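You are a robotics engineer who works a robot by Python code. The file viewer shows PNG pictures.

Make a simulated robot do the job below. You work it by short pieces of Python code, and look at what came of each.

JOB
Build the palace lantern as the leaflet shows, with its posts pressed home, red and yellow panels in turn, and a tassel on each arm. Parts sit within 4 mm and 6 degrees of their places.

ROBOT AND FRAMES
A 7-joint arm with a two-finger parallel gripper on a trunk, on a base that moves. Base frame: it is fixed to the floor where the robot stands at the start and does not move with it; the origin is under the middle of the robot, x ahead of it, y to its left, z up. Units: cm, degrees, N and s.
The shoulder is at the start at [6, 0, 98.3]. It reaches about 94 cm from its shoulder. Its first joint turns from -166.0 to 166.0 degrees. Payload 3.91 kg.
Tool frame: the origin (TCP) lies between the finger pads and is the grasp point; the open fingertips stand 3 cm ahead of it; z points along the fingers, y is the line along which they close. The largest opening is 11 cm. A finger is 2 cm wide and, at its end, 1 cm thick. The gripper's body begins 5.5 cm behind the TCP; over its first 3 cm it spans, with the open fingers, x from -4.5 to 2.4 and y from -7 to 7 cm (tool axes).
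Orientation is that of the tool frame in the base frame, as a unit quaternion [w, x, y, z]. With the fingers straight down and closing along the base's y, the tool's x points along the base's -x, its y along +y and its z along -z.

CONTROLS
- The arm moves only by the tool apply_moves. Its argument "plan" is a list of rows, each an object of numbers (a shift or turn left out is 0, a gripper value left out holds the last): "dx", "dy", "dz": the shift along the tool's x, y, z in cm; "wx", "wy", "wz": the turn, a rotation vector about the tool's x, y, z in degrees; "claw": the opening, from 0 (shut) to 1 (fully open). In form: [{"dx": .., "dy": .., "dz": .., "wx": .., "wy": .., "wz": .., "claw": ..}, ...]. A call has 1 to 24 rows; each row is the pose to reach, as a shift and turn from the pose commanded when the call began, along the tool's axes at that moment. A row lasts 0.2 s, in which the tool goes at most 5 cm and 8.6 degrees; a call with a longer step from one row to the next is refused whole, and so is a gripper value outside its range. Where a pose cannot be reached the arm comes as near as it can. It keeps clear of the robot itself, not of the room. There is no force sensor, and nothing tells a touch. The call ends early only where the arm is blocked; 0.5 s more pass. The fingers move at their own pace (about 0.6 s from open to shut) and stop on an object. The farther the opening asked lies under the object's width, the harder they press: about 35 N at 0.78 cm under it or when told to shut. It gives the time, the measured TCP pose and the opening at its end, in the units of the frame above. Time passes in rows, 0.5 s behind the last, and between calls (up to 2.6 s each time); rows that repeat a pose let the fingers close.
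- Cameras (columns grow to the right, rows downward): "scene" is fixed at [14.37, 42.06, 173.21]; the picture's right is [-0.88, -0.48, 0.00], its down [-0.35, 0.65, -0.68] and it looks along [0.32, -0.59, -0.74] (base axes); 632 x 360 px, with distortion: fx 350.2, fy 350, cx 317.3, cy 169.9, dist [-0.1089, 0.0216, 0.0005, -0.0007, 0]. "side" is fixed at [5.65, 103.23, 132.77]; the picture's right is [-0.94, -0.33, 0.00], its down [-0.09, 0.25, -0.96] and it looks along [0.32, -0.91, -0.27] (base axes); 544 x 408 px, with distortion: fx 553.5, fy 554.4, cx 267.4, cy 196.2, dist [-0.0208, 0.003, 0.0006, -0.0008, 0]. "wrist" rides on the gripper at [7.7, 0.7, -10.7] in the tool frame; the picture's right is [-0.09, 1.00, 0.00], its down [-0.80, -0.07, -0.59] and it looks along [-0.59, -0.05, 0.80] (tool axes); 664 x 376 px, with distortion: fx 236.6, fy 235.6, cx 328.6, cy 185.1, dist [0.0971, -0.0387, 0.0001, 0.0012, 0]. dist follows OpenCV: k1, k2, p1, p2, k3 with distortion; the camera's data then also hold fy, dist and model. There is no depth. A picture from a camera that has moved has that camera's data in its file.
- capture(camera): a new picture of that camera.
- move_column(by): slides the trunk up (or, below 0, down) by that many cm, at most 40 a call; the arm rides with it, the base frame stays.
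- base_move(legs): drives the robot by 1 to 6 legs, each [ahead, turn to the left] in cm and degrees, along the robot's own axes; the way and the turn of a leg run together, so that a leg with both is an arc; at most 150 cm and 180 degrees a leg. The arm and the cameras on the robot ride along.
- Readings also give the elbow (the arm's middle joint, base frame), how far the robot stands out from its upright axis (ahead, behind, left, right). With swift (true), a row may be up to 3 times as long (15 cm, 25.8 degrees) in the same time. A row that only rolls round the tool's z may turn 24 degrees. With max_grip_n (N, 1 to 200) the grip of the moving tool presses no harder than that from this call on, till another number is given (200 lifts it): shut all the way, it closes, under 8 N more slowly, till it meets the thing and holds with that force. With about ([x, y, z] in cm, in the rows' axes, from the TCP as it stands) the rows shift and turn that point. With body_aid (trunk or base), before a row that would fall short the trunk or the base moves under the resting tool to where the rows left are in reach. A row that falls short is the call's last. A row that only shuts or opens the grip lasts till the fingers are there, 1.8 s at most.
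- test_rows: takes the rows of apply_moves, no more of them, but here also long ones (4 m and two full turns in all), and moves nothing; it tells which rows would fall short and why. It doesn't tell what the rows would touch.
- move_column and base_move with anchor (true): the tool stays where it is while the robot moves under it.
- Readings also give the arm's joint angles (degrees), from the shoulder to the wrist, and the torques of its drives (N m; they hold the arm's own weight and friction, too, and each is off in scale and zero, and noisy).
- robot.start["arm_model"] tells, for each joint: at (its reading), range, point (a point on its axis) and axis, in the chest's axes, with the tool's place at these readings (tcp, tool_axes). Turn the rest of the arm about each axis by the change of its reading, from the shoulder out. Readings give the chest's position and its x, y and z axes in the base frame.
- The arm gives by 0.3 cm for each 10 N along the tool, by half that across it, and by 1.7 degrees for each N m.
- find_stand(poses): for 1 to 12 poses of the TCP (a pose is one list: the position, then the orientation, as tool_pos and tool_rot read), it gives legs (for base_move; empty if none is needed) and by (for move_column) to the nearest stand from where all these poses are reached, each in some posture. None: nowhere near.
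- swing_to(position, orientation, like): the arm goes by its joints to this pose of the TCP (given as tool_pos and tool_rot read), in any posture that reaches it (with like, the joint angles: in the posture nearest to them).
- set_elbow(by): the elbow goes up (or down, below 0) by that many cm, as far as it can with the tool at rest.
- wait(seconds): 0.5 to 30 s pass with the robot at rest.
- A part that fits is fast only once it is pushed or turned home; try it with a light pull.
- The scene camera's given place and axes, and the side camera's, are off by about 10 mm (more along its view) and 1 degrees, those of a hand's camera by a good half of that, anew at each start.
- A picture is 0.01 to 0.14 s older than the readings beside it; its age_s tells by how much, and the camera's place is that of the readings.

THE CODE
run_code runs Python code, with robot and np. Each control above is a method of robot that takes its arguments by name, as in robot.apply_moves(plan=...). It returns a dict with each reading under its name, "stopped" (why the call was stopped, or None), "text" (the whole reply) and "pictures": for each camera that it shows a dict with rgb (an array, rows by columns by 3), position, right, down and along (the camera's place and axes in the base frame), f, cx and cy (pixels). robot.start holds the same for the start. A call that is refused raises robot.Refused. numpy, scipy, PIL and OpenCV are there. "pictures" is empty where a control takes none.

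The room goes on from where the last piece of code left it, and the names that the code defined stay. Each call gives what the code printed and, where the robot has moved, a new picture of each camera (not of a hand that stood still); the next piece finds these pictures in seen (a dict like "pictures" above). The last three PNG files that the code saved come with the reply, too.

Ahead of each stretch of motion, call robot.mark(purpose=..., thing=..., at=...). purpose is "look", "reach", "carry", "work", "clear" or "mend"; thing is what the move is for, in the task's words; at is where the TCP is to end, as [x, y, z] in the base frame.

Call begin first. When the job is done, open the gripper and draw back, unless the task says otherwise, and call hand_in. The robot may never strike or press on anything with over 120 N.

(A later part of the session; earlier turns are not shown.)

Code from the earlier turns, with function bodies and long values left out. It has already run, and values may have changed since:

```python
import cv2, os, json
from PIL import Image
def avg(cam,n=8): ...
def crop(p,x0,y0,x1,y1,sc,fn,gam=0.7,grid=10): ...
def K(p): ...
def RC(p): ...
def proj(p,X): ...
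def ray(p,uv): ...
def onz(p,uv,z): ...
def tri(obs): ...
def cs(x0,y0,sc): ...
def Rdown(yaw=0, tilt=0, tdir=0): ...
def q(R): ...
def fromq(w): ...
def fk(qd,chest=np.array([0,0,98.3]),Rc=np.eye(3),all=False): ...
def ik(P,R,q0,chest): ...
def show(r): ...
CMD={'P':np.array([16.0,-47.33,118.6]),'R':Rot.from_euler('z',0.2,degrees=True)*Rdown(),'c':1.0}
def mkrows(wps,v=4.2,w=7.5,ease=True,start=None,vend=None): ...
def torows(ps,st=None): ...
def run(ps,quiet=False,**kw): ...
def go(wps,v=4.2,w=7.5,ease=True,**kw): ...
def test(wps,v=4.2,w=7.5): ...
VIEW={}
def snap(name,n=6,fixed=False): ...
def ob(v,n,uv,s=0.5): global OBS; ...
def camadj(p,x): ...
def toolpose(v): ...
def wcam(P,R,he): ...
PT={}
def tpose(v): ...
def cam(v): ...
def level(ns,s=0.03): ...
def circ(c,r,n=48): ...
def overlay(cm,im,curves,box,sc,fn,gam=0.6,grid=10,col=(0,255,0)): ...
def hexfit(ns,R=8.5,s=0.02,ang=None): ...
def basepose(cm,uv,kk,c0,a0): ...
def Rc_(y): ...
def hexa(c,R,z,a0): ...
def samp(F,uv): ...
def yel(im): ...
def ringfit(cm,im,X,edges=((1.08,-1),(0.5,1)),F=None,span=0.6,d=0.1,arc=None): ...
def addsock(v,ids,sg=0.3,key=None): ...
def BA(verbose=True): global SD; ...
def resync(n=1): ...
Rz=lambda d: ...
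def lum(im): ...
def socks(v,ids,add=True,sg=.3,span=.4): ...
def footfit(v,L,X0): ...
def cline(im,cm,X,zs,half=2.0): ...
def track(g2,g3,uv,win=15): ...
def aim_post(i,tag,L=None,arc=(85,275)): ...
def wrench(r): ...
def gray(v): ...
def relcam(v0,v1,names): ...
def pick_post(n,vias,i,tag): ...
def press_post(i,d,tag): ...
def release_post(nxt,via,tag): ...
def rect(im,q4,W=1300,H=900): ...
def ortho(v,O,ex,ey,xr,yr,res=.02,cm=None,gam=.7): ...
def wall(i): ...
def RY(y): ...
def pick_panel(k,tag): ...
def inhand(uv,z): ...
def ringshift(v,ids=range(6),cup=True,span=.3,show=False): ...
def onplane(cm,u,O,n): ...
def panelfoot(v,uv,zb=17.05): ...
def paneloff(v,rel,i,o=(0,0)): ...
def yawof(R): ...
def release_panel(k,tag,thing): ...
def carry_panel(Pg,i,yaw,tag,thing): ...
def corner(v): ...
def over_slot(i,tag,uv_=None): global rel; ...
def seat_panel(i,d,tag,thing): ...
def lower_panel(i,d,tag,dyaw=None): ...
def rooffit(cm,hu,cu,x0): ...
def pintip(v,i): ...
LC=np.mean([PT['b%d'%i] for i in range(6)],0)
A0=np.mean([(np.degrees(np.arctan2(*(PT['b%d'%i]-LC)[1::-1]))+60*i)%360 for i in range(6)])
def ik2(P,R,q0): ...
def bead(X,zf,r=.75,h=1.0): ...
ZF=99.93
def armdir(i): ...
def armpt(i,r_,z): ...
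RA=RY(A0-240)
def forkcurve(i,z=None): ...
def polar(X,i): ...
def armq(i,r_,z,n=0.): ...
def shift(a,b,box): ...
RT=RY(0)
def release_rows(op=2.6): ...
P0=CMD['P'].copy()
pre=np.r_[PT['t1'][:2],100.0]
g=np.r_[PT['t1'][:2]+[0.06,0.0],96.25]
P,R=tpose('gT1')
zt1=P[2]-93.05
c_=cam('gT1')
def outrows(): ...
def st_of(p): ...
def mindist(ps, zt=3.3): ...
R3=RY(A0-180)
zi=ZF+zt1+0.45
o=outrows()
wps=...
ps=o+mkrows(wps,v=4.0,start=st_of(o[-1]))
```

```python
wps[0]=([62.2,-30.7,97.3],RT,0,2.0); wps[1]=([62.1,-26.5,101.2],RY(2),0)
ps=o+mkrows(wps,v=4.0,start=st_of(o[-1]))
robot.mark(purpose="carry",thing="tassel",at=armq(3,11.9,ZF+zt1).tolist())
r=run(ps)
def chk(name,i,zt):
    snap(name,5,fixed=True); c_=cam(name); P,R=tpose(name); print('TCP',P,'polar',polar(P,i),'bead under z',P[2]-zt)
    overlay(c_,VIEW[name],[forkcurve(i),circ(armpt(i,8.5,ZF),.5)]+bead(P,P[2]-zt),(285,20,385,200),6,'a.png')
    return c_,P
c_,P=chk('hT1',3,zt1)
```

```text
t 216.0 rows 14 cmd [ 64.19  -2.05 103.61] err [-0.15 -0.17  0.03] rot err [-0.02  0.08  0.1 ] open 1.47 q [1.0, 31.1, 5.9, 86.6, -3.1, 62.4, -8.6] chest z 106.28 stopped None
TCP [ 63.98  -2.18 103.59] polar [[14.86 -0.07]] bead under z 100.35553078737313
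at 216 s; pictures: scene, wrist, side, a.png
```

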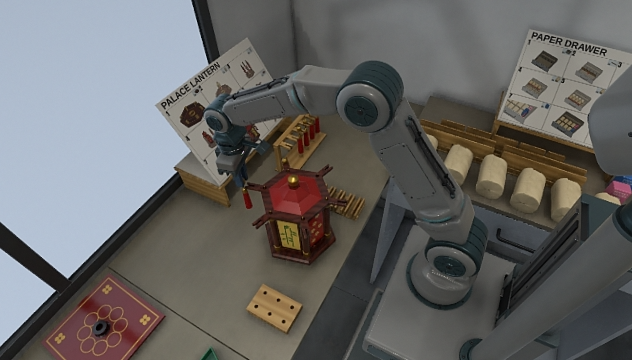

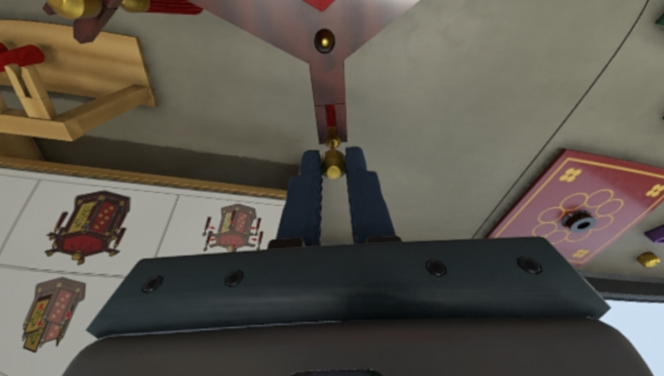

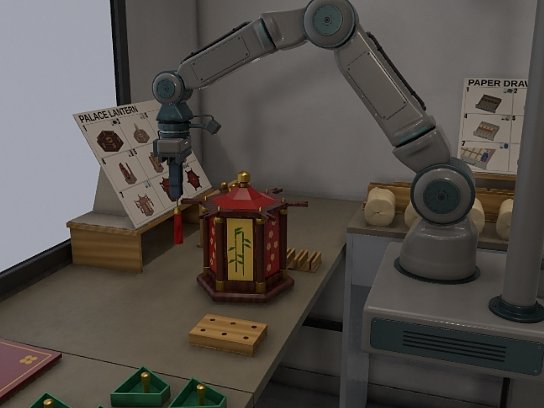

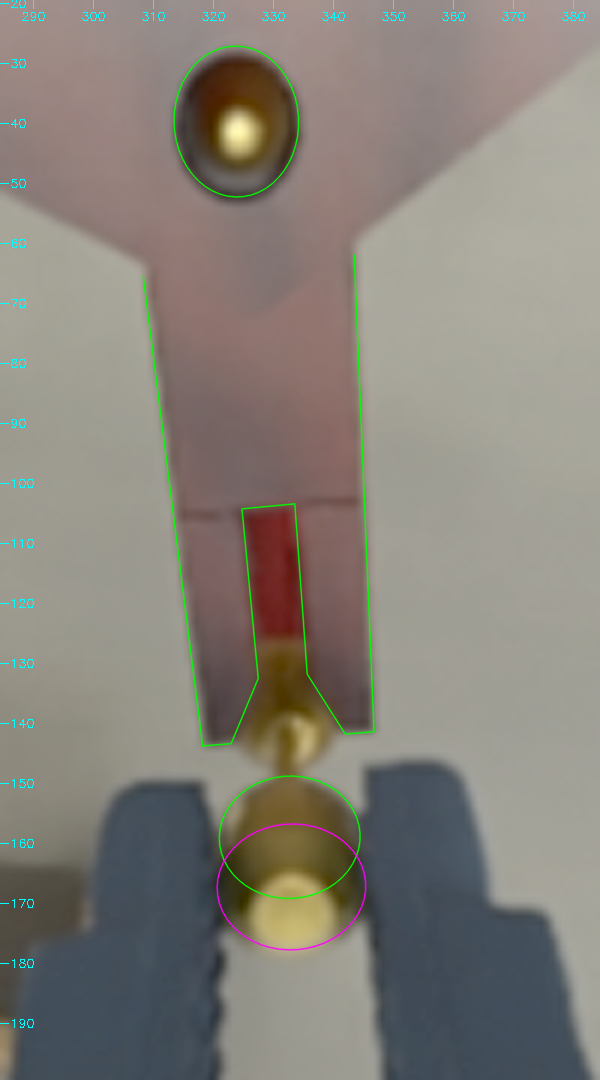

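```python
def insert(i,rend,n,zhi,zlo,name,zt):
    R=CMD['R']; r0=polar(CMD['P'],i)[0,0]
    ps=[(armq(i,r_,z_,n),R,0.) for r_,z_ in [(r0-0.6,zhi),(r0-1.5,zhi),(r0-2.35,zhi),(rend+0.2,zhi-0.03),(rend,zhi-0.14),(rend,zlo)]]
    r=run(ps)
    snap(name,5,fixed=True); c_=cam(name); P,R=tpose(name); print('TCP',P,'polar',polar(P,i),'bead under z',P[2]-zt)
    overlay(c_,VIEW[name],[forkcurve(i),circ(armpt(i,8.5,ZF),.5)]+bead(P,P[2]-zt),(285,85,385,200),8,'a.png')
insert(3,12.02,0.06,103.61,103.22,'iT1',zt1)
print('side',shift(VIEW['hT1_d'],VIEW['iT1_d'],(215,185,312,300)))
```

```text
t 217.5 rows 6 cmd [ 61.19  -2.76 103.22] err [ 0.01 -0.07  0.19] rot err [-0.14  0.06  0.1 ] open 1.47 q [1.7, 27.2, 5.9, 93.4, -2.9, 59.3, -9.1] chest z 106.28 stopped None
TCP [ 61.2   -2.8  103.33] polar [[12.02  0.02]] bead under z 100.09699854459437
side (array([-0.,  0.], dtype=float32), 0.9988463645647592)
at 218 s; pictures: scene, wrist, side, a.png
```

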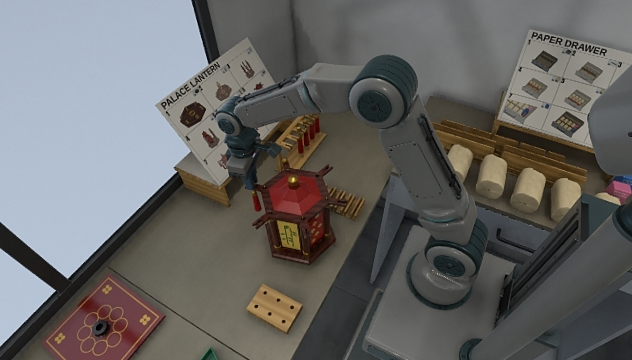

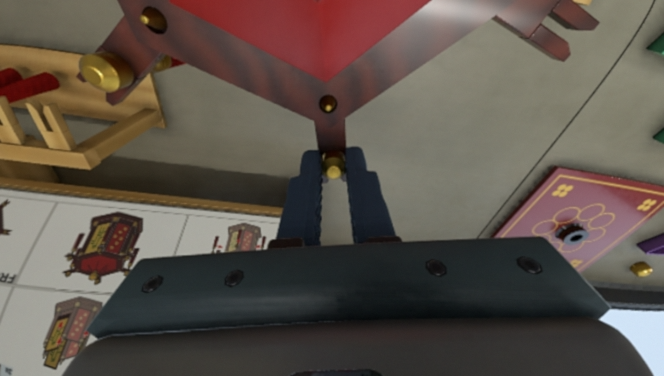

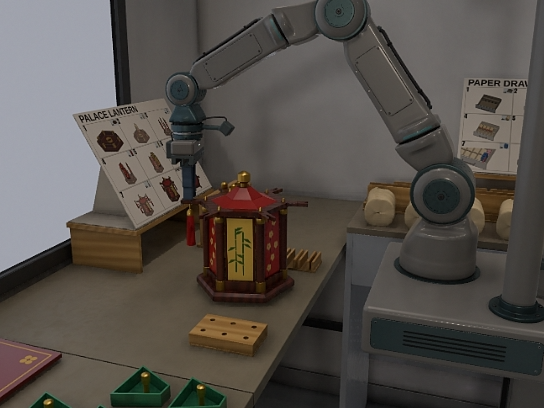

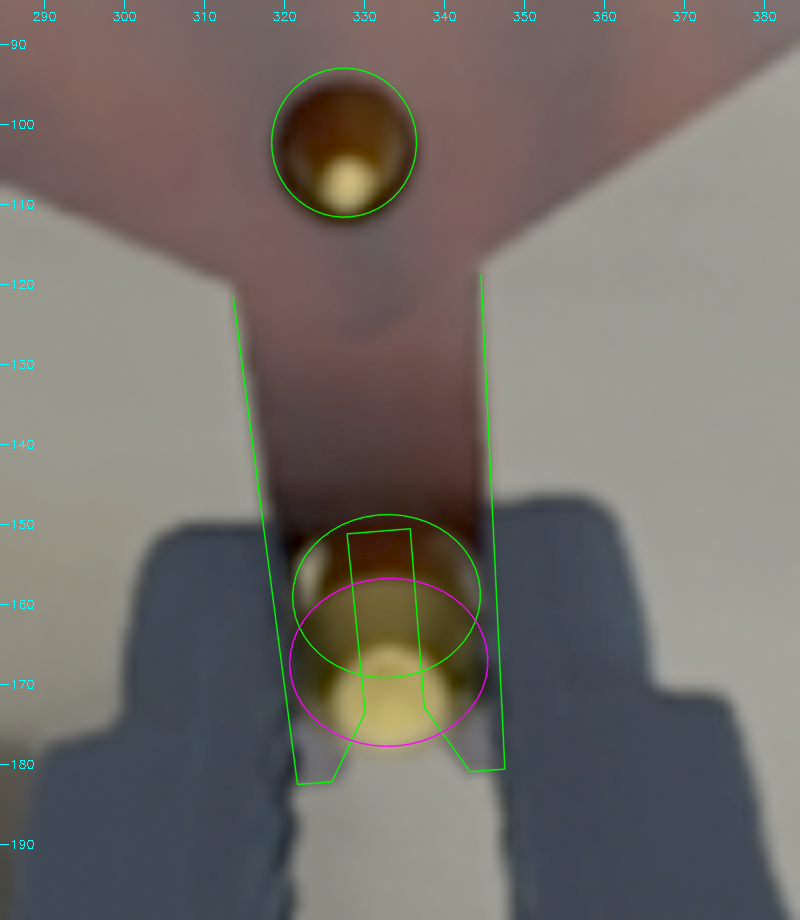

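```python
c_=cam('gT1'); overlay(c_,VIEW['gT1'],[],(360,105,440,200),10,'a.png')
c_=cam('iT1'); overlay(c_,VIEW['iT1'],[forkcurve(4)]+bead(armq(4,11.85,0),ZF),(60,0,200,120),7,'b.png')
```

```text
at 218 s; pictures: a.png, b.png
```

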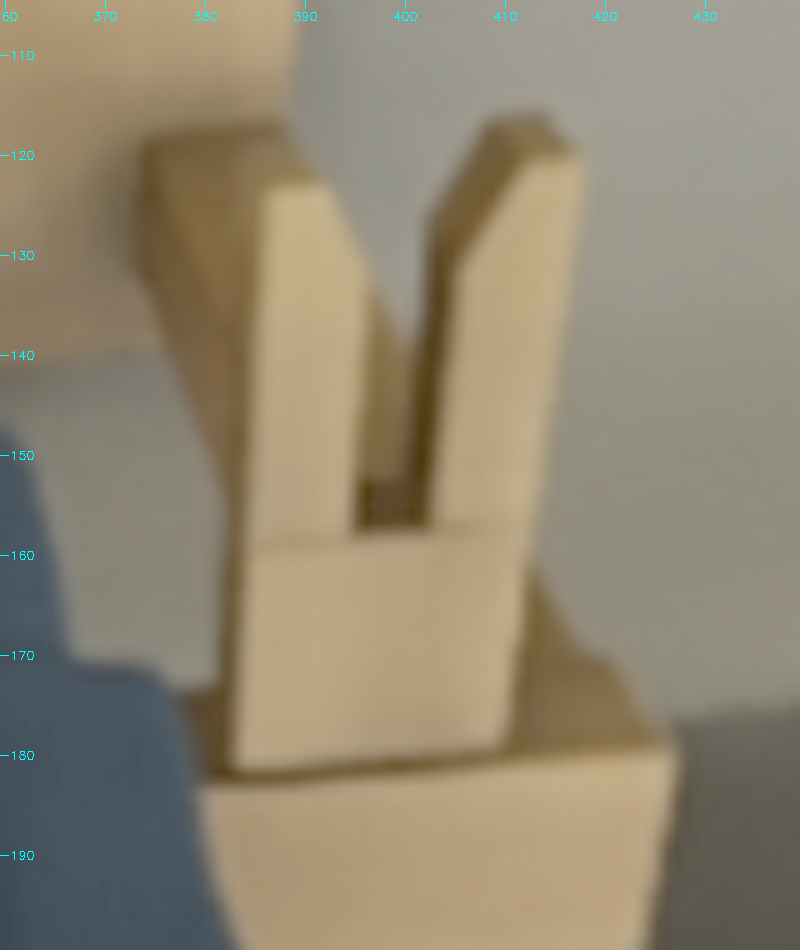

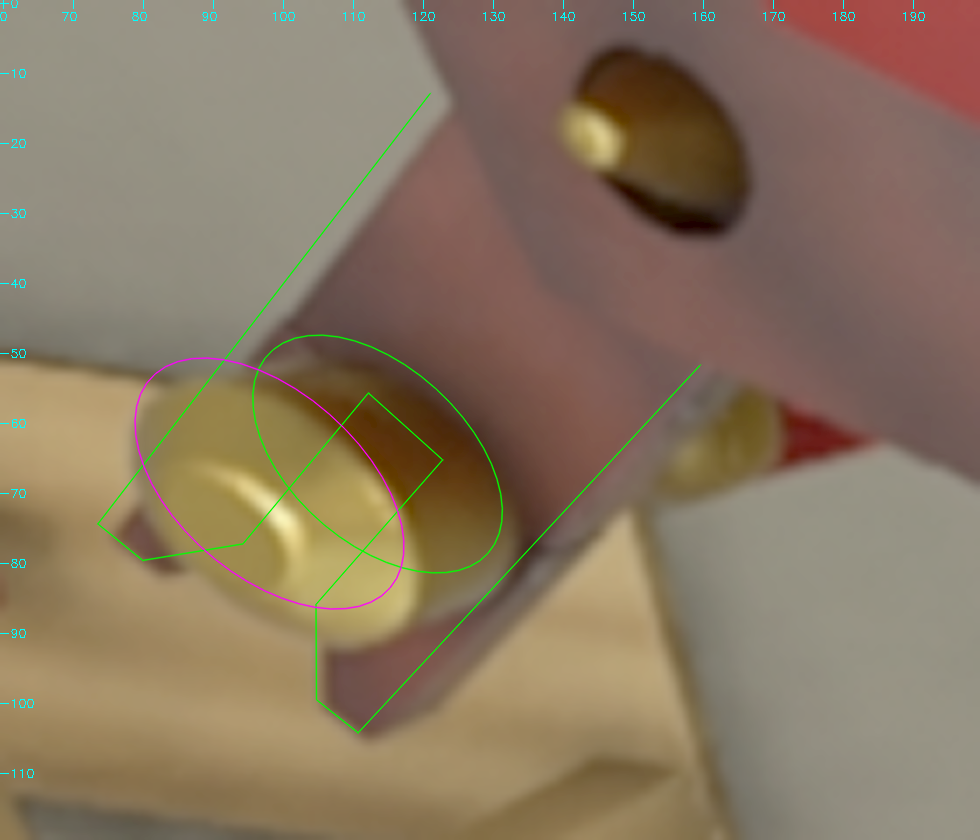

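```python
c_=cam('gT1')
X=onz(c_,np.array([[386,123],[418,120],[395,158.3],[402.5,157.6],[396.2,133],[405,131.5]]),93.05); print(X)
print(tpose('gT1')[0])
# fit bead in 'oT0' and 'iT1'
def fitcirc(c_,uv,z):
    X=onz(c_,np.array(uv,float),z)[:,:2]; A=np.c_[2*X,np.ones(len(X))]; s=np.linalg.lstsq(A,(X**2).sum(1),rcond=None)[0]; return s[:2],np.sqrt(s[2]+s[:2]@s[:2])
for z in (ZF+0.9,ZF+1.0,ZF+1.1):
    cc,rr=fitcirc(cam('oT0'),[[321,147],[332,135.7],[343.6,146],[332,157],[324,154],[341,153]],z); print(z,polar(cc,4),rr)
    cc,rr=fitcirc(cam('iT1'),[[79,62],[90,53.5],[105,60],[116,73],[119.5,84],[110,92],[97,89],[84,77]],z); print(z,polar(cc,4),rr)
print(polar(onz(cam('iT1'),np.array([[76,76],[112,105]]),ZF),4))
print(polar(onz(cam('oT0'),np.array([[322,164],[344.3,162.7]]),ZF),4))
```

```text
[[ 64.1  -27.73  93.05]
 [ 64.11 -25.96  93.05]
 [ 66.5  -27.03  93.05]
 [ 66.5  -26.57  93.05]
 [ 64.78 -27.1   93.05]
 [ 64.73 -26.6   93.05]]
[ 66.19 -30.97  96.28]
100.83000000000001 [[12.02  0.07]] 0.8144146700175602
100.83000000000001 [[12.09  0.09]] 0.8129055772115914
100.93 [[11.97  0.07]] 0.8090301092027959
100.93 [[12.01  0.13]] 0.806378366845809
101.03 [[11.92  0.08]] 0.8036455483893706
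101.03 [[11.93  0.16]] 0.7998511564756685
[[13.88 -0.79]
 [13.89  0.97]]
[[13.9  -0.87]
 [13.94  0.88]]
at 218 s; pictures: none, as the robot has not moved
```

```python
r=run([(armq(3,11.72,103.15,0.05),R3,0.)])
snap('iT1b',5,fixed=True); c_=cam('iT1b'); P,R=tpose('iT1b'); print('TCP',P,'polar',polar(P,3),'bead under z',P[2]-zt1)
overlay(c_,VIEW['iT1b'],[forkcurve(3),circ(armpt(3,8.5,ZF),.5)]+bead(P,P[2]-zt1),(285,85,385,200),8,'a.png')
print('side',shift(VIEW['hT1_d'],VIEW['iT1b_d'],(215,185,312,300)))
```

```text
t 218.0 rows 1 cmd [ 60.91  -2.84 103.15] err [ 0.06 -0.05  0.33] rot err [ 0.02 -0.26  0.1 ] open 1.47 q [1.9, 26.8, 5.9, 94.1, -2.8, 58.9, -9.2] chest z 106.28 stopped None
TCP [ 60.98  -2.88 103.39] polar [[11.78 -0.  ]] bead under z 100.15924984009509
side (array([ 0.02, -0.  ], dtype=float32), 0.9985377846287087)
at 218 s; pictures: scene, wrist, side, a.png
```

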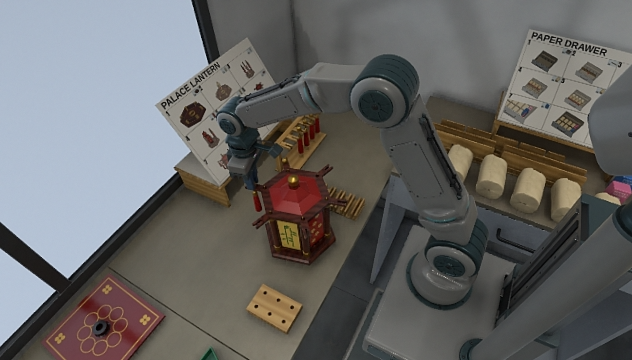

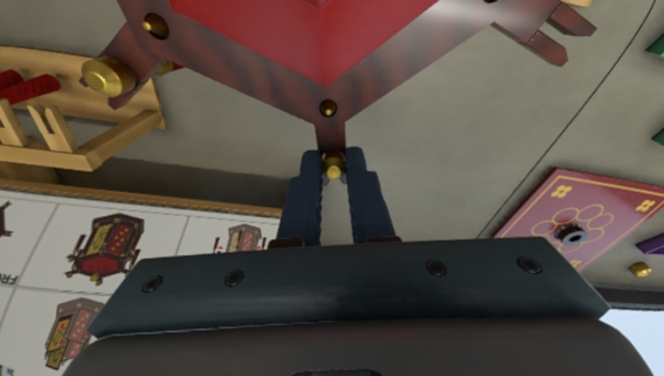

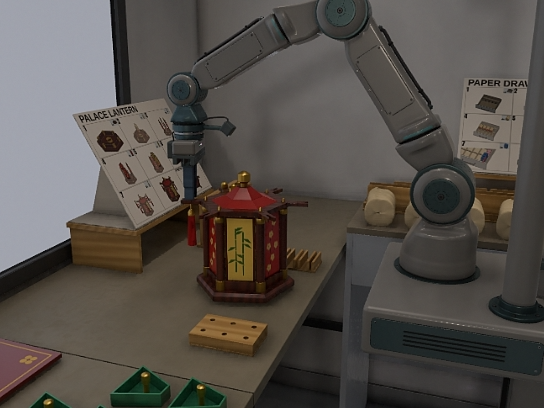

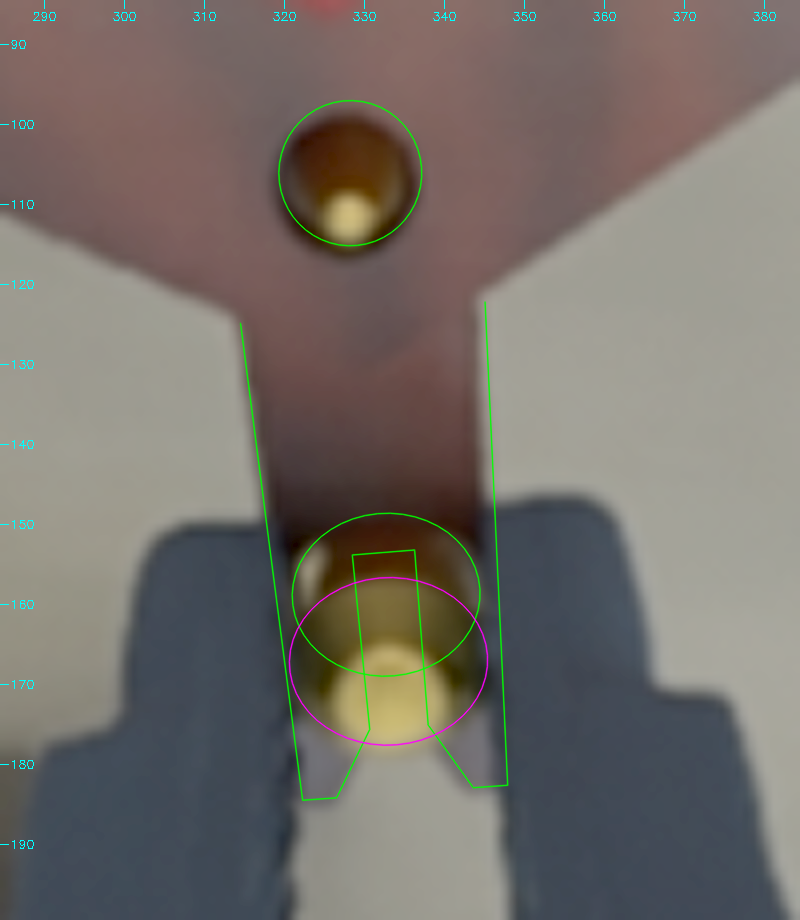

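```python
def letgo(name,i,zrel):
    P0=CMD['P'].copy(); P0[2]=zrel; R=CMD['R']
    robot.mark(purpose="clear",thing="tassel",at=(P0+[0,0,2.6]).tolist())
    run([(P0,R,2.6/11),(P0+[0,0,0.9],R,2.6/11),(P0+[0,0,2.6],R,2.6/11)])
    snap(name,4); c_=cam(name); overlay(c_,VIEW[name],[forkcurve(i)]+bead(armq(i,11.8,0),ZF,.8),(290,100,380,190),9,'a.png')
letgo('oT1',3,103.3)
pre=np.r_[PT['t2'][:2],100.0]
robot.mark(purpose="reach",thing="tassel",at=[pre[0],pre[1],96.25])
wps=[([63.2,-10,106],RY(11),2.6),([65.3,-24,104.8],RY(4),2.6),(pre+[-0.1,1.2,1.6],RY(0.5),2.6),(pre,RT,2.6)]
go(wps,v=4.6)
snap('u4',fixed=True)
c_=cam('u4'); overlay(c_,VIEW['u4'],sum([bead(PT['t%d'%k],93.05) for k in range(2,6)],[]),(130,70,400,220),4,'b.png')
```

```text
t 219.1 rows 3 cmd [ 60.91  -2.84 105.9 ] err [-0.04 -0.12 -0.04] rot err [-0.22 -0.18 -0.02] open 2.57 q [2.0, 25.2, 5.9, 92.4, -2.6, 62.3, -9.4] chest z 106.27 stopped None
t 221.5 rows 9 cmd [ 66.17 -35.2  100.  ] err [-0.17 -0.11  0.04] rot err [0.21 0.05 0.1 ] open 2.57 q [27.2, 48.1, -1.1, 62.0, 1.2, 70.1, -28.1] chest z 106.28 stopped None
at 221 s; pictures: scene, wrist, side, a.png, b.png
```

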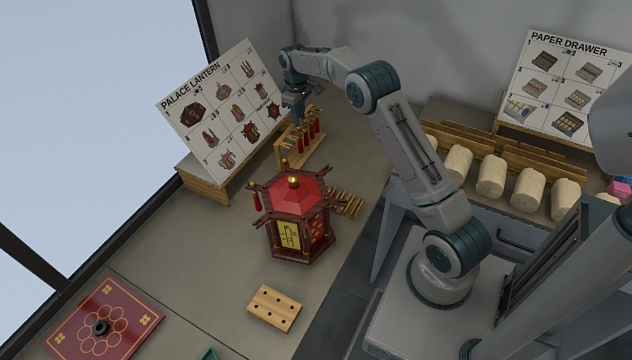

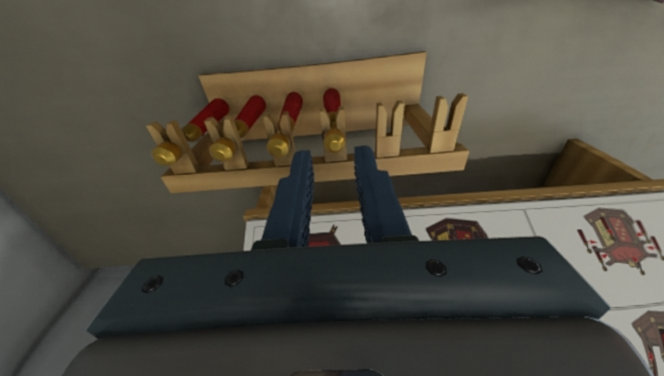

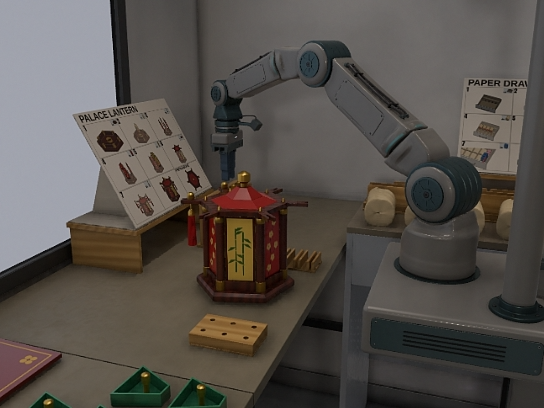

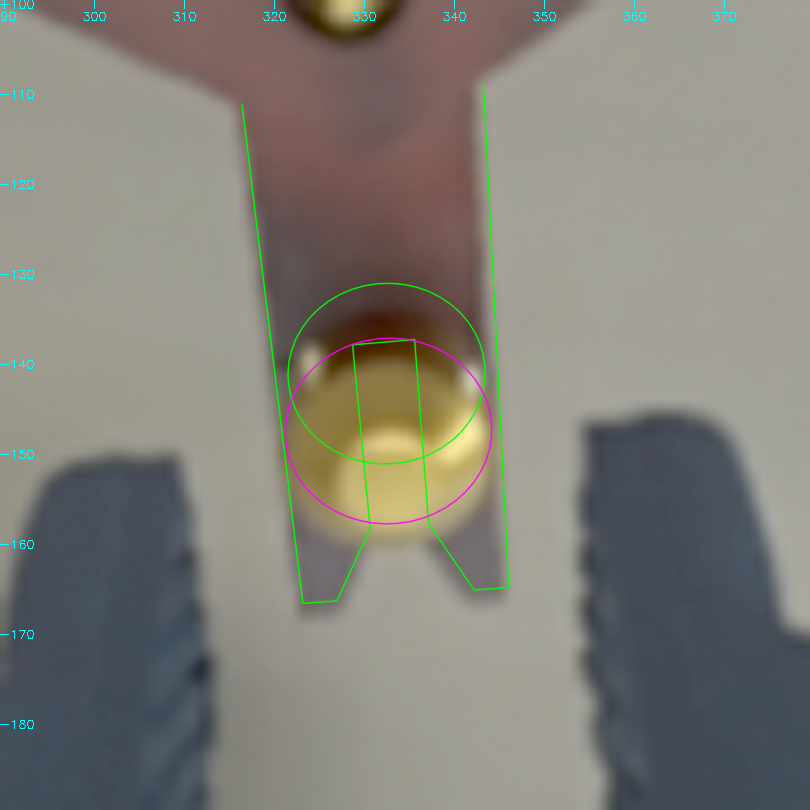

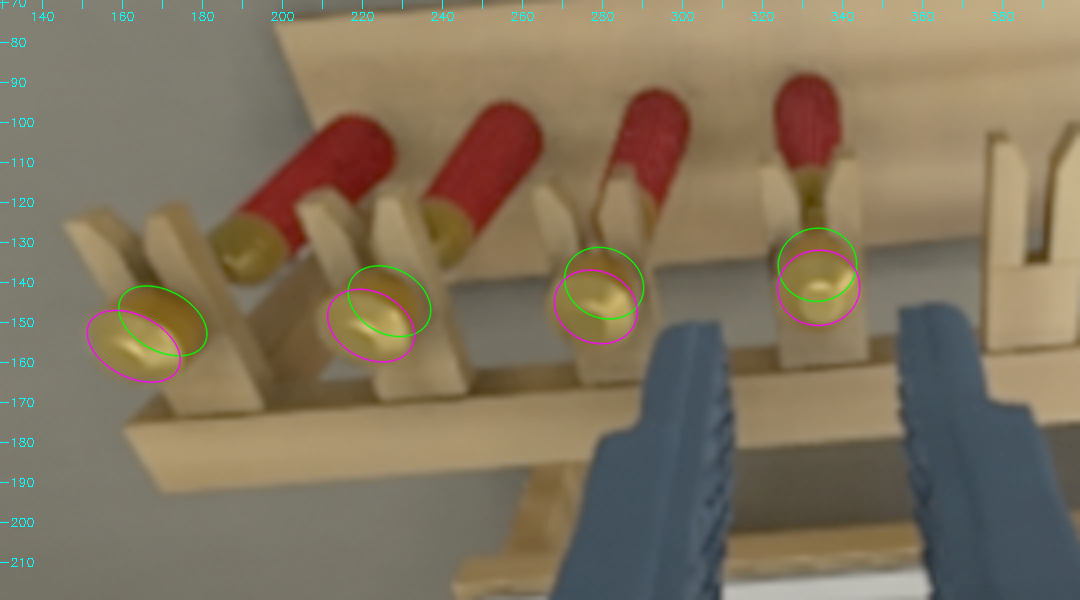

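```python
def grip(k,dxy,z=96.25):
    g=np.r_[PT['t%d'%k][:2]+dxy,z]; R=CMD['R']
    ps=mkrows([(g,R,2.6)],v=1.8)+[(g,R,1.7/11),(g,R,0.),(g,R,0.)]
    r=run(ps); nm='gT%d'%k
    snap(nm,4); P,R=tpose(nm); print(P)
    c_=cam(nm); overlay(c_,VIEW[nm],bead(P,93.05),(280,100,390,210),8,'a.png'); return P[2]-93.05
zt2=grip(2,[0.05,0.0])
R2=RY(A0-120); zi=ZF+zt2+0.48
o=outrows()
wps=[([62.2,-34.9,97.3],RT,0,2.0),([62.1,-29,101.5],RY(4),0),([63.0,-21.5,zi],RY(13),0),([66.0,-10,zi],RY(29),0),([66.0,0.5,zi],RY(45),0),([61.2,7.8,zi],RY(61),0),(armq(2,16.3,zi,-1.3),R2,0),(armq(2,15.1,zi),R2,0,1.6)]
ps=o+mkrows(wps,v=4.3,start=st_of(o[-1]))
mindist(ps); print(len(ps),robot.test_rows(plan=torows(ps))['text'])
```

```text
t 223.4 rows 7 cmd [ 66.22 -35.2   96.25] err [ 0.05  0.08 -0.04] rot err [0.21 0.16 0.1 ] open 1.46 q [27.0, 50.2, -1.1, 64.1, 1.2, 65.9, -27.9] chest z 106.28 stopped None
[ 66.28 -35.15  96.19]
[66.2, -35.2, 96.7, -0.0, 20.8, 33.8]
[65.2, -35.2, 96.7, -0.0, 20.5, 33.3]
[63.9, -35.2, 96.7, -0.0, 20.2, 32.7]
[62.7, -35.1, 96.9, -0.0, 19.8, 32.1]
[62.1, -33.9, 98.3, 1.0, 18.6, 30.8]
[62.1, -30.1, 100.9, 3.0, 14.8, 27.4]
[62.3, -26.4, 102.5, 7.0, 11.3, 24.2]
[62.8, -22.6, 103.5, 12.0, 7.9, 21.4]
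[63.7, -18.8, 103.6, 17.0, 5.5, 19.2]
[65.0, -15.0, 103.6, 22.0, 5.9, 18.0]
[65.9, -11.2, 103.6, 27.0, 8.1, 17.2]
[66.0, -7.2, 103.6, 33.0, 5.8, 16.5]
[66.0, -3.1, 103.6, 39.0, 3.3, 16.6]
[66.0, 0.6, 103.6, 45.0, 4.4, 17.6]
[64.6, 4.3, 103.6, 52.0, 6.9, 18.1]
[62.0, 7.3, 103.6, 59.0, 8.7, 18.0]
[59.0, 8.7, 103.6, 66.0, 5.9, 17.3]
[55.7, 9.5, 103.6, 73.0, 3.3, 16.5]
[54.1, 9.2, 103.6, 74.0, 2.0, 15.7]
[53.6, 8.7, 103.6, 74.0, 1.4, 15.1]
20 every row is in reach
at 223 s; pictures: scene, wrist, side, a.png
```

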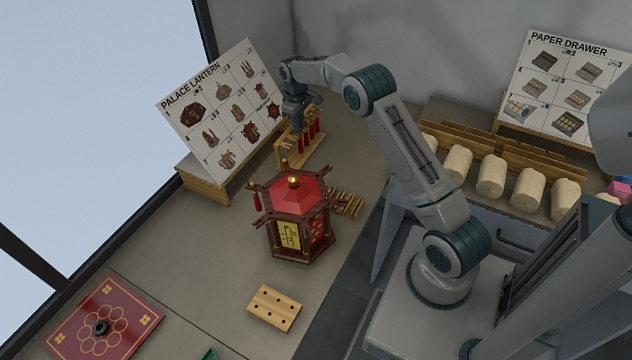

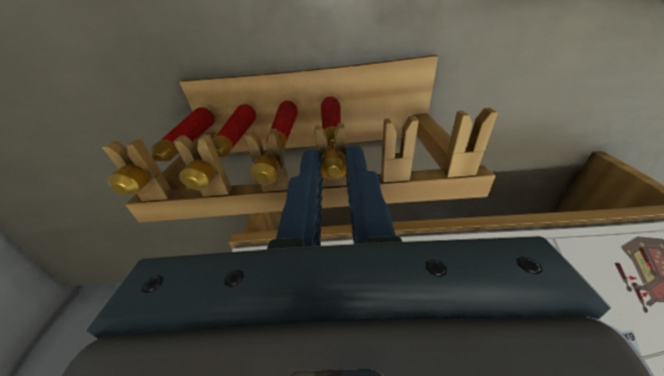

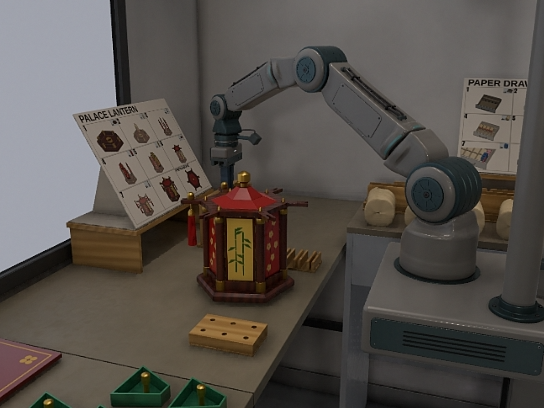

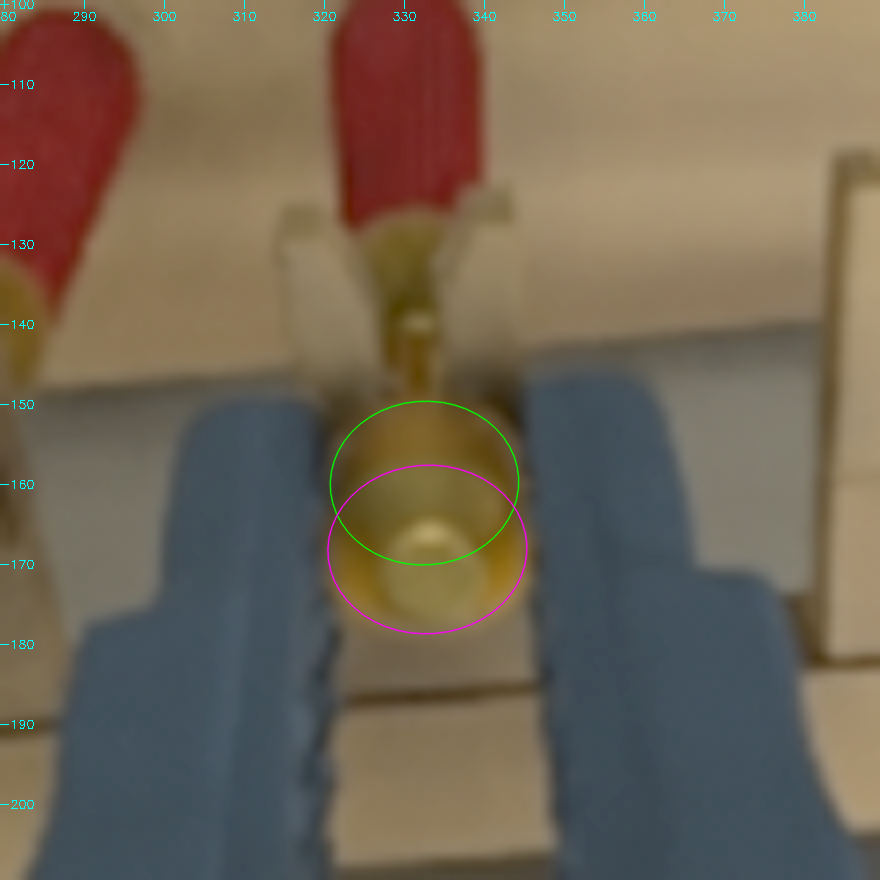

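```python
zt2=3.25; zi=103.68
wps=[([62.1,-34.9,97.3],RT,0,2.0),([62.0,-29,101.5],RY(4),0),([63.0,-21.5,zi],RY(13),0),([66.2,-10,zi],RY(29),0),([66.2,0.5,zi],RY(45),0),([61.2,7.8,zi],RY(61),0),(armq(2,16.3,zi,-1.3),R2,0),(armq(2,15.1,zi),R2,0,1.6)]
ps=o+mkrows(wps,v=4.3,start=st_of(o[-1]))
robot.mark(purpose="carry",thing="tassel",at=armq(2,11.8,ZF+zt2).tolist())
r=run(ps)
c_,P=chk('hT2',2,zt2)
```

```text
t 227.8 rows 20 cmd [ 53.63   8.74 103.68] err [-0.   -0.06 -0.09] rot err [ 0.12 -0.25 -0.12] open 1.46 q [0.0, 20.5, 20.9, 105.2, -8.4, 55.5, -49.5] chest z 106.28 stopped None
TCP [ 53.62   8.61 103.6 ] polar [[14.97 -0.02]] bead under z 100.34608641312322
at 228 s; pictures: scene, wrist, side, a.png
```

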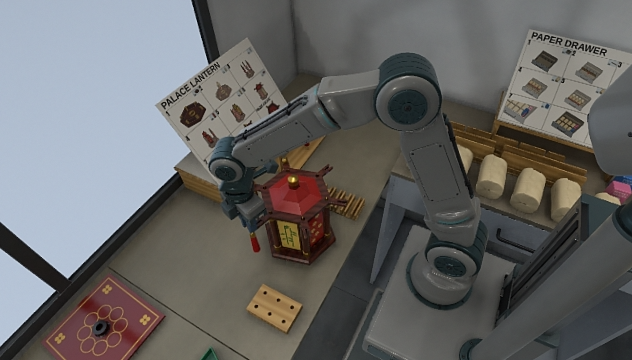

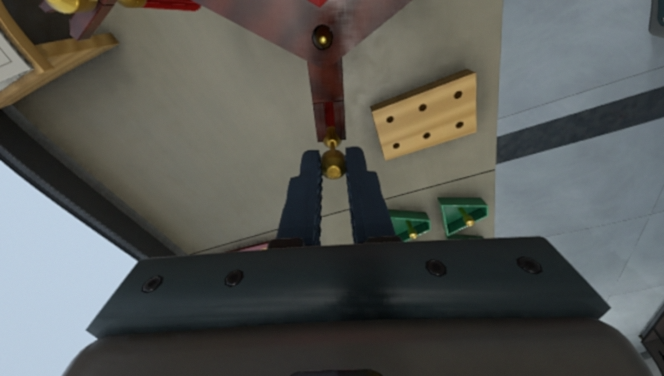

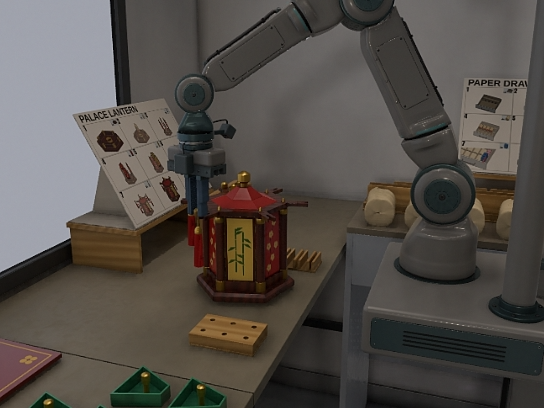

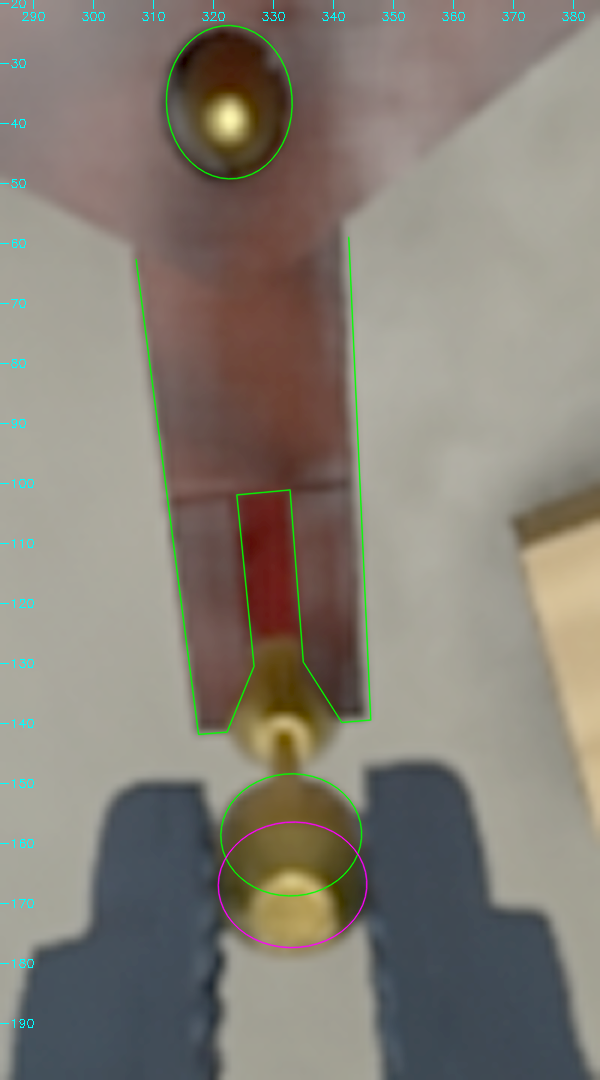

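```python
insert(2,11.75,0.0,103.72,103.3,'iT2',zt2)
print('scene',shift(VIEW['hT2_s'],VIEW['iT2_s'],(285,170,345,268)),'side',shift(VIEW['hT2_d'],VIEW['iT2_d'],(240,185,312,300)))
```

```text
t 229.2 rows 6 cmd [ 52.73   5.51 103.3 ] err [-0.18 -0.12  0.04] rot err [ 0.12 -0.25 -0.12] open 1.46 q [3.5, 18.3, 20.3, 108.8, -7.4, 53.8, -53.7] chest z 106.28 stopped None
TCP [ 52.64   5.41 103.28] polar [[11.62  0.06]] bead under z 100.03346876825103
scene (array([ 0.01, -0.01], dtype=float32), 0.9930796091365841) side (array([ 0.  , -0.02], dtype=float32), 0.9938733281925164)
at 229 s; pictures: scene, wrist, side, a.png
```

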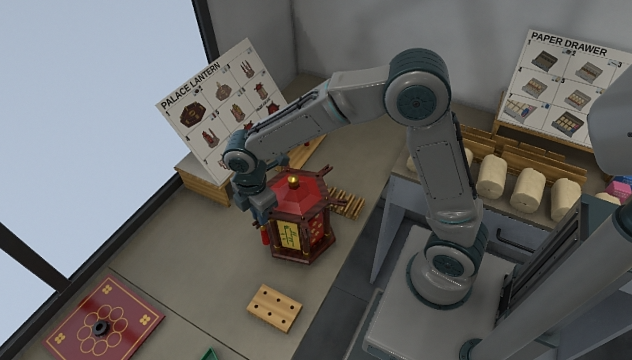

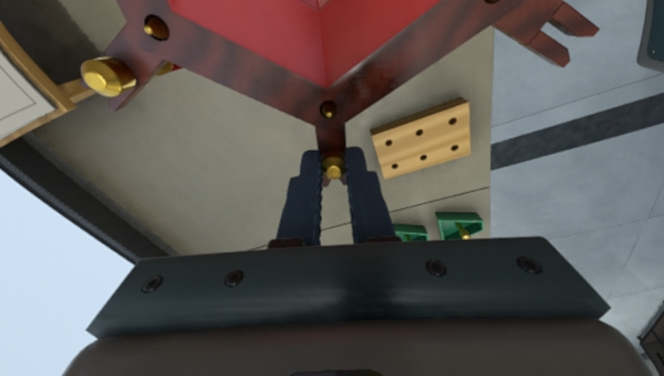

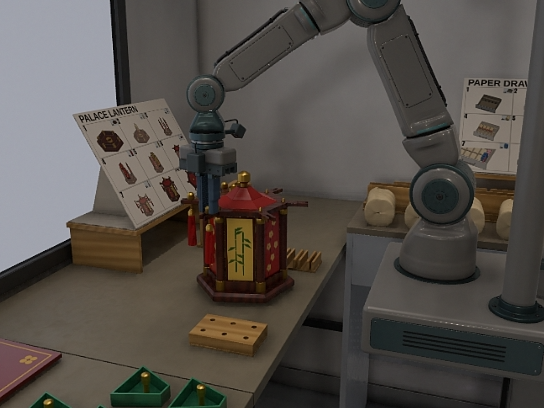

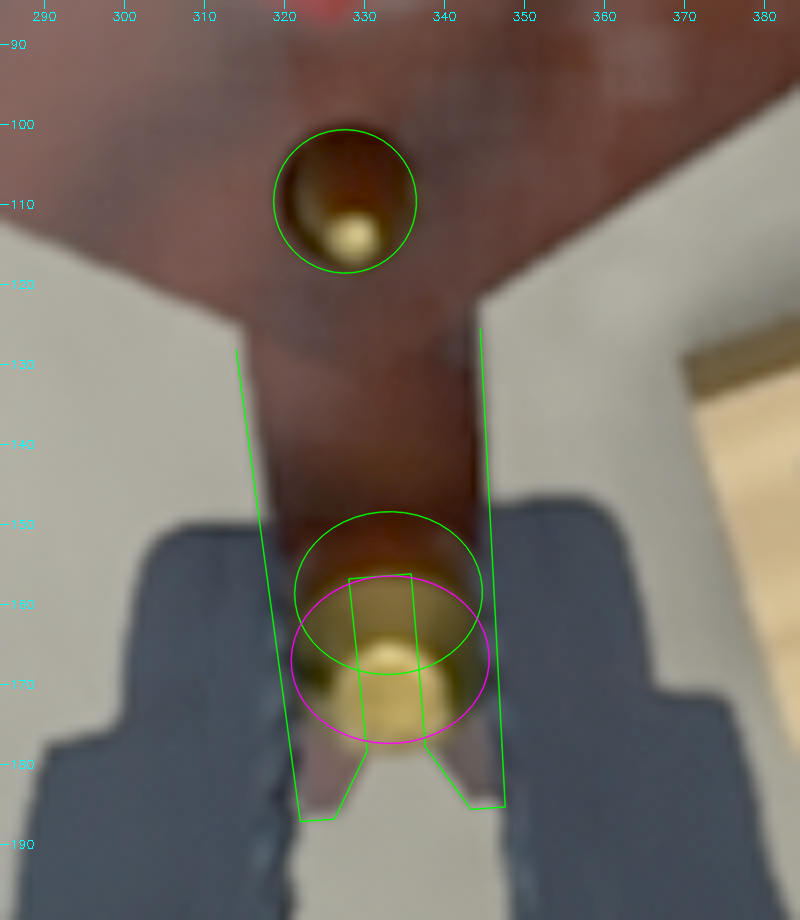

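```python
letgo('oT2',2,103.35)
pre=np.r_[PT['t5'][:2]+[-0.03,0.03],100.0]
wps=[([55.3,1.0,108.0],RY(66),2.6),([59.5,-13,108.0],RY(45),2.6),([64.5,-35,104.8],RY(14),2.6),(pre+[-0.2,1.5,1.6],RY(1),2.6),(pre,RT,2.6)]
ps=mkrows(wps,v=4.6)
g=np.r_[pre[:2],96.25]
print(len(ps),robot.test_rows(plan=torows(ps+[(g,RT,2.6/11),(g+[-4,0,0.5],RT,0.)]))['text']); mindist(ps)
```

```text
t 230.6 rows 3 cmd [ 52.73   5.51 105.95] err [-0.    0.02  0.  ] rot err [ 0.21 -0.18 -0.21] open 2.56 q [3.8, 16.4, 20.6, 106.7, -6.4, 57.7, -54.5] chest z 106.27 stopped None
14 every row is in reach
[53.9, 3.6, 107.1, 71.0, 1.7, 10.4]
[55.7, -0.1, 108.0, 64.0, 4.1, 8.4]
[57.1, -4.2, 108.0, 58.0, 0.4, 7.7]
[58.3, -8.5, 108.0, 52.0, 4.4, 9.2]
[59.4, -12.8, 108.0, 45.0, 2.2, 12.1]
[60.5, -17.0, 107.8, 39.0, 2.0, 15.7]
[61.6, -21.2, 107.4, 33.0, 6.2, 19.6]
[62.6, -25.5, 106.7, 27.0, 10.5, 23.6]
[63.5, -29.7, 105.9, 21.0, 14.8, 27.7]
[64.3, -34.0, 105.0, 15.0, 19.1, 31.8]
[65.0, -38.3, 104.2, 10.0, 23.4, 36.0]
[65.6, -42.7, 103.1, 5.0, 27.8, 40.2]
[66.1, -46.5, 101.5, 1.0, 31.7, 43.9]
[66.3, -47.8, 100.0, -0.0, 33.0, 45.2]
at 231 s; pictures: scene, wrist, side, a.png
```

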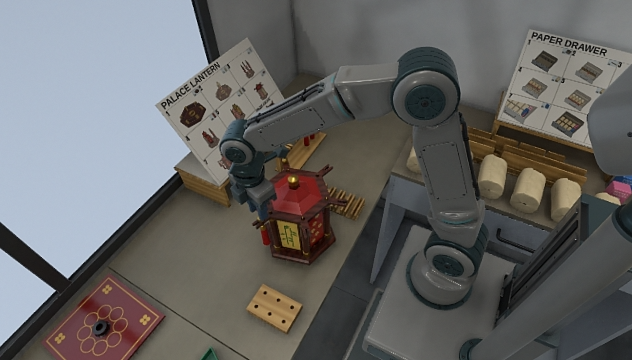

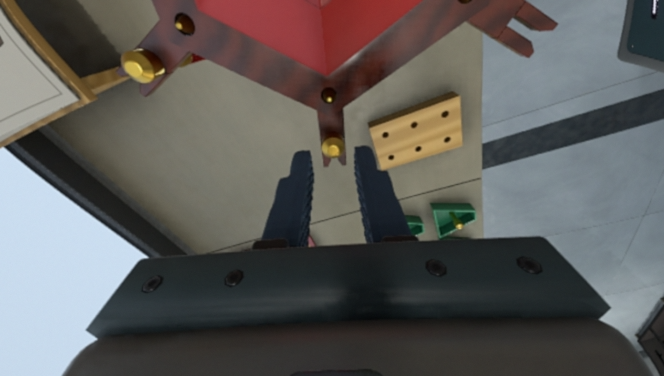

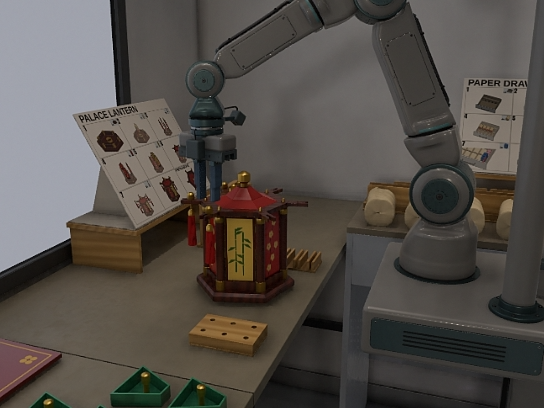

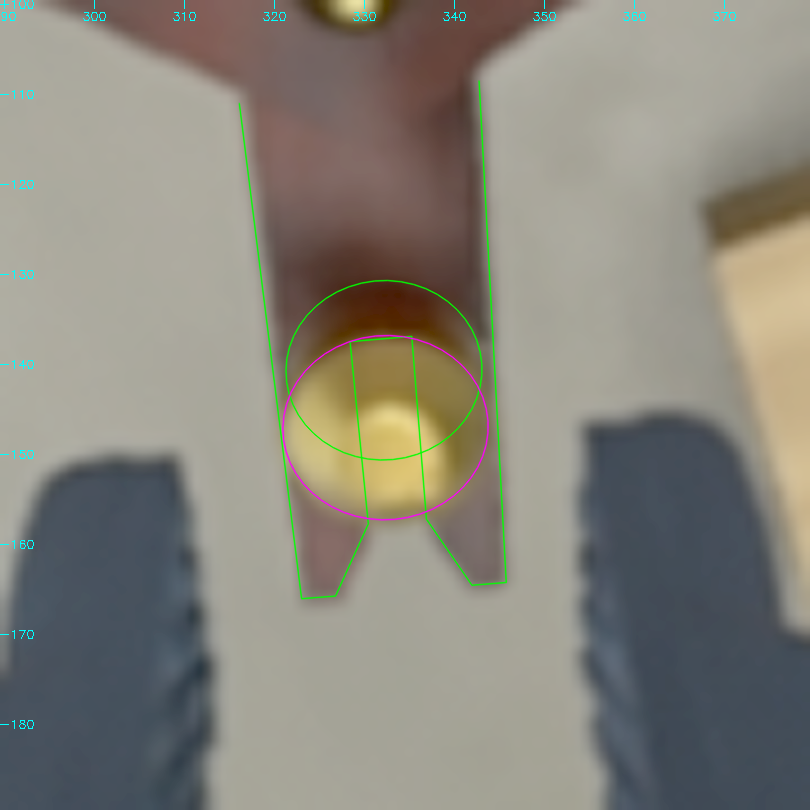

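```python
print(onz(cam('S'),np.array([[298,72],[330,89],[360,106],[393,125]]),80))
print(onz(cam('D'),np.array([[300,196],[340,199],[360,200]]),80))
Image.fromarray(cv2.resize(VIEW['hT1_s']['rgb'][40:200,240:460],None,fx=4,fy=4,interpolation=cv2.INTER_CUBIC).astype(np.uint8)).save('a.png')
```

```text
[[ 96.75 -84.56  80.  ]
 [ 76.22 -78.56  80.  ]
 [ 58.95 -73.02  80.  ]
 [ 42.01 -67.55  80.  ]]
[[ 59.15 -84.47  80.  ]
 [ 44.65 -85.34  80.  ]
 [ 37.71 -86.41  80.  ]]
at 231 s; pictures: a.png
```

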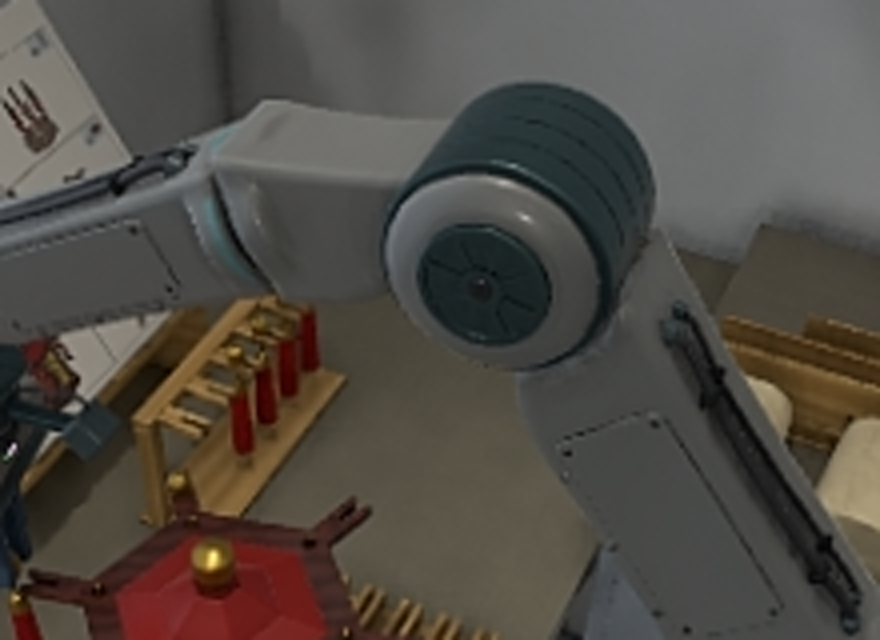

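```python
robot.mark(purpose="reach",thing="tassel",at=[pre[0],pre[1],96.25])
r=run(ps)
snap('u5',fixed=True)
c_=cam('u5'); overlay(c_,VIEW['u5'],sum([bead(PT['t%d'%k],93.05) for k in range(3,6)],[]),(280,70,480,220),5,'b.png')
print(fitcirc.__name__, tpose('u5')[0])
```

```text
t 233.9 rows 14 cmd [ 66.26 -47.81 100.  ] err [ 0.08 -0.09 -0.04] rot err [-0.14  0.05  0.21] open 2.56 q [36.1, 69.1, -2.8, 20.2, 2.7, 90.7, -36.9] chest z 106.28 stopped None
fitcirc [ 66.33 -47.9   99.99]
at 234 s; pictures: scene, wrist, side, b.png
```

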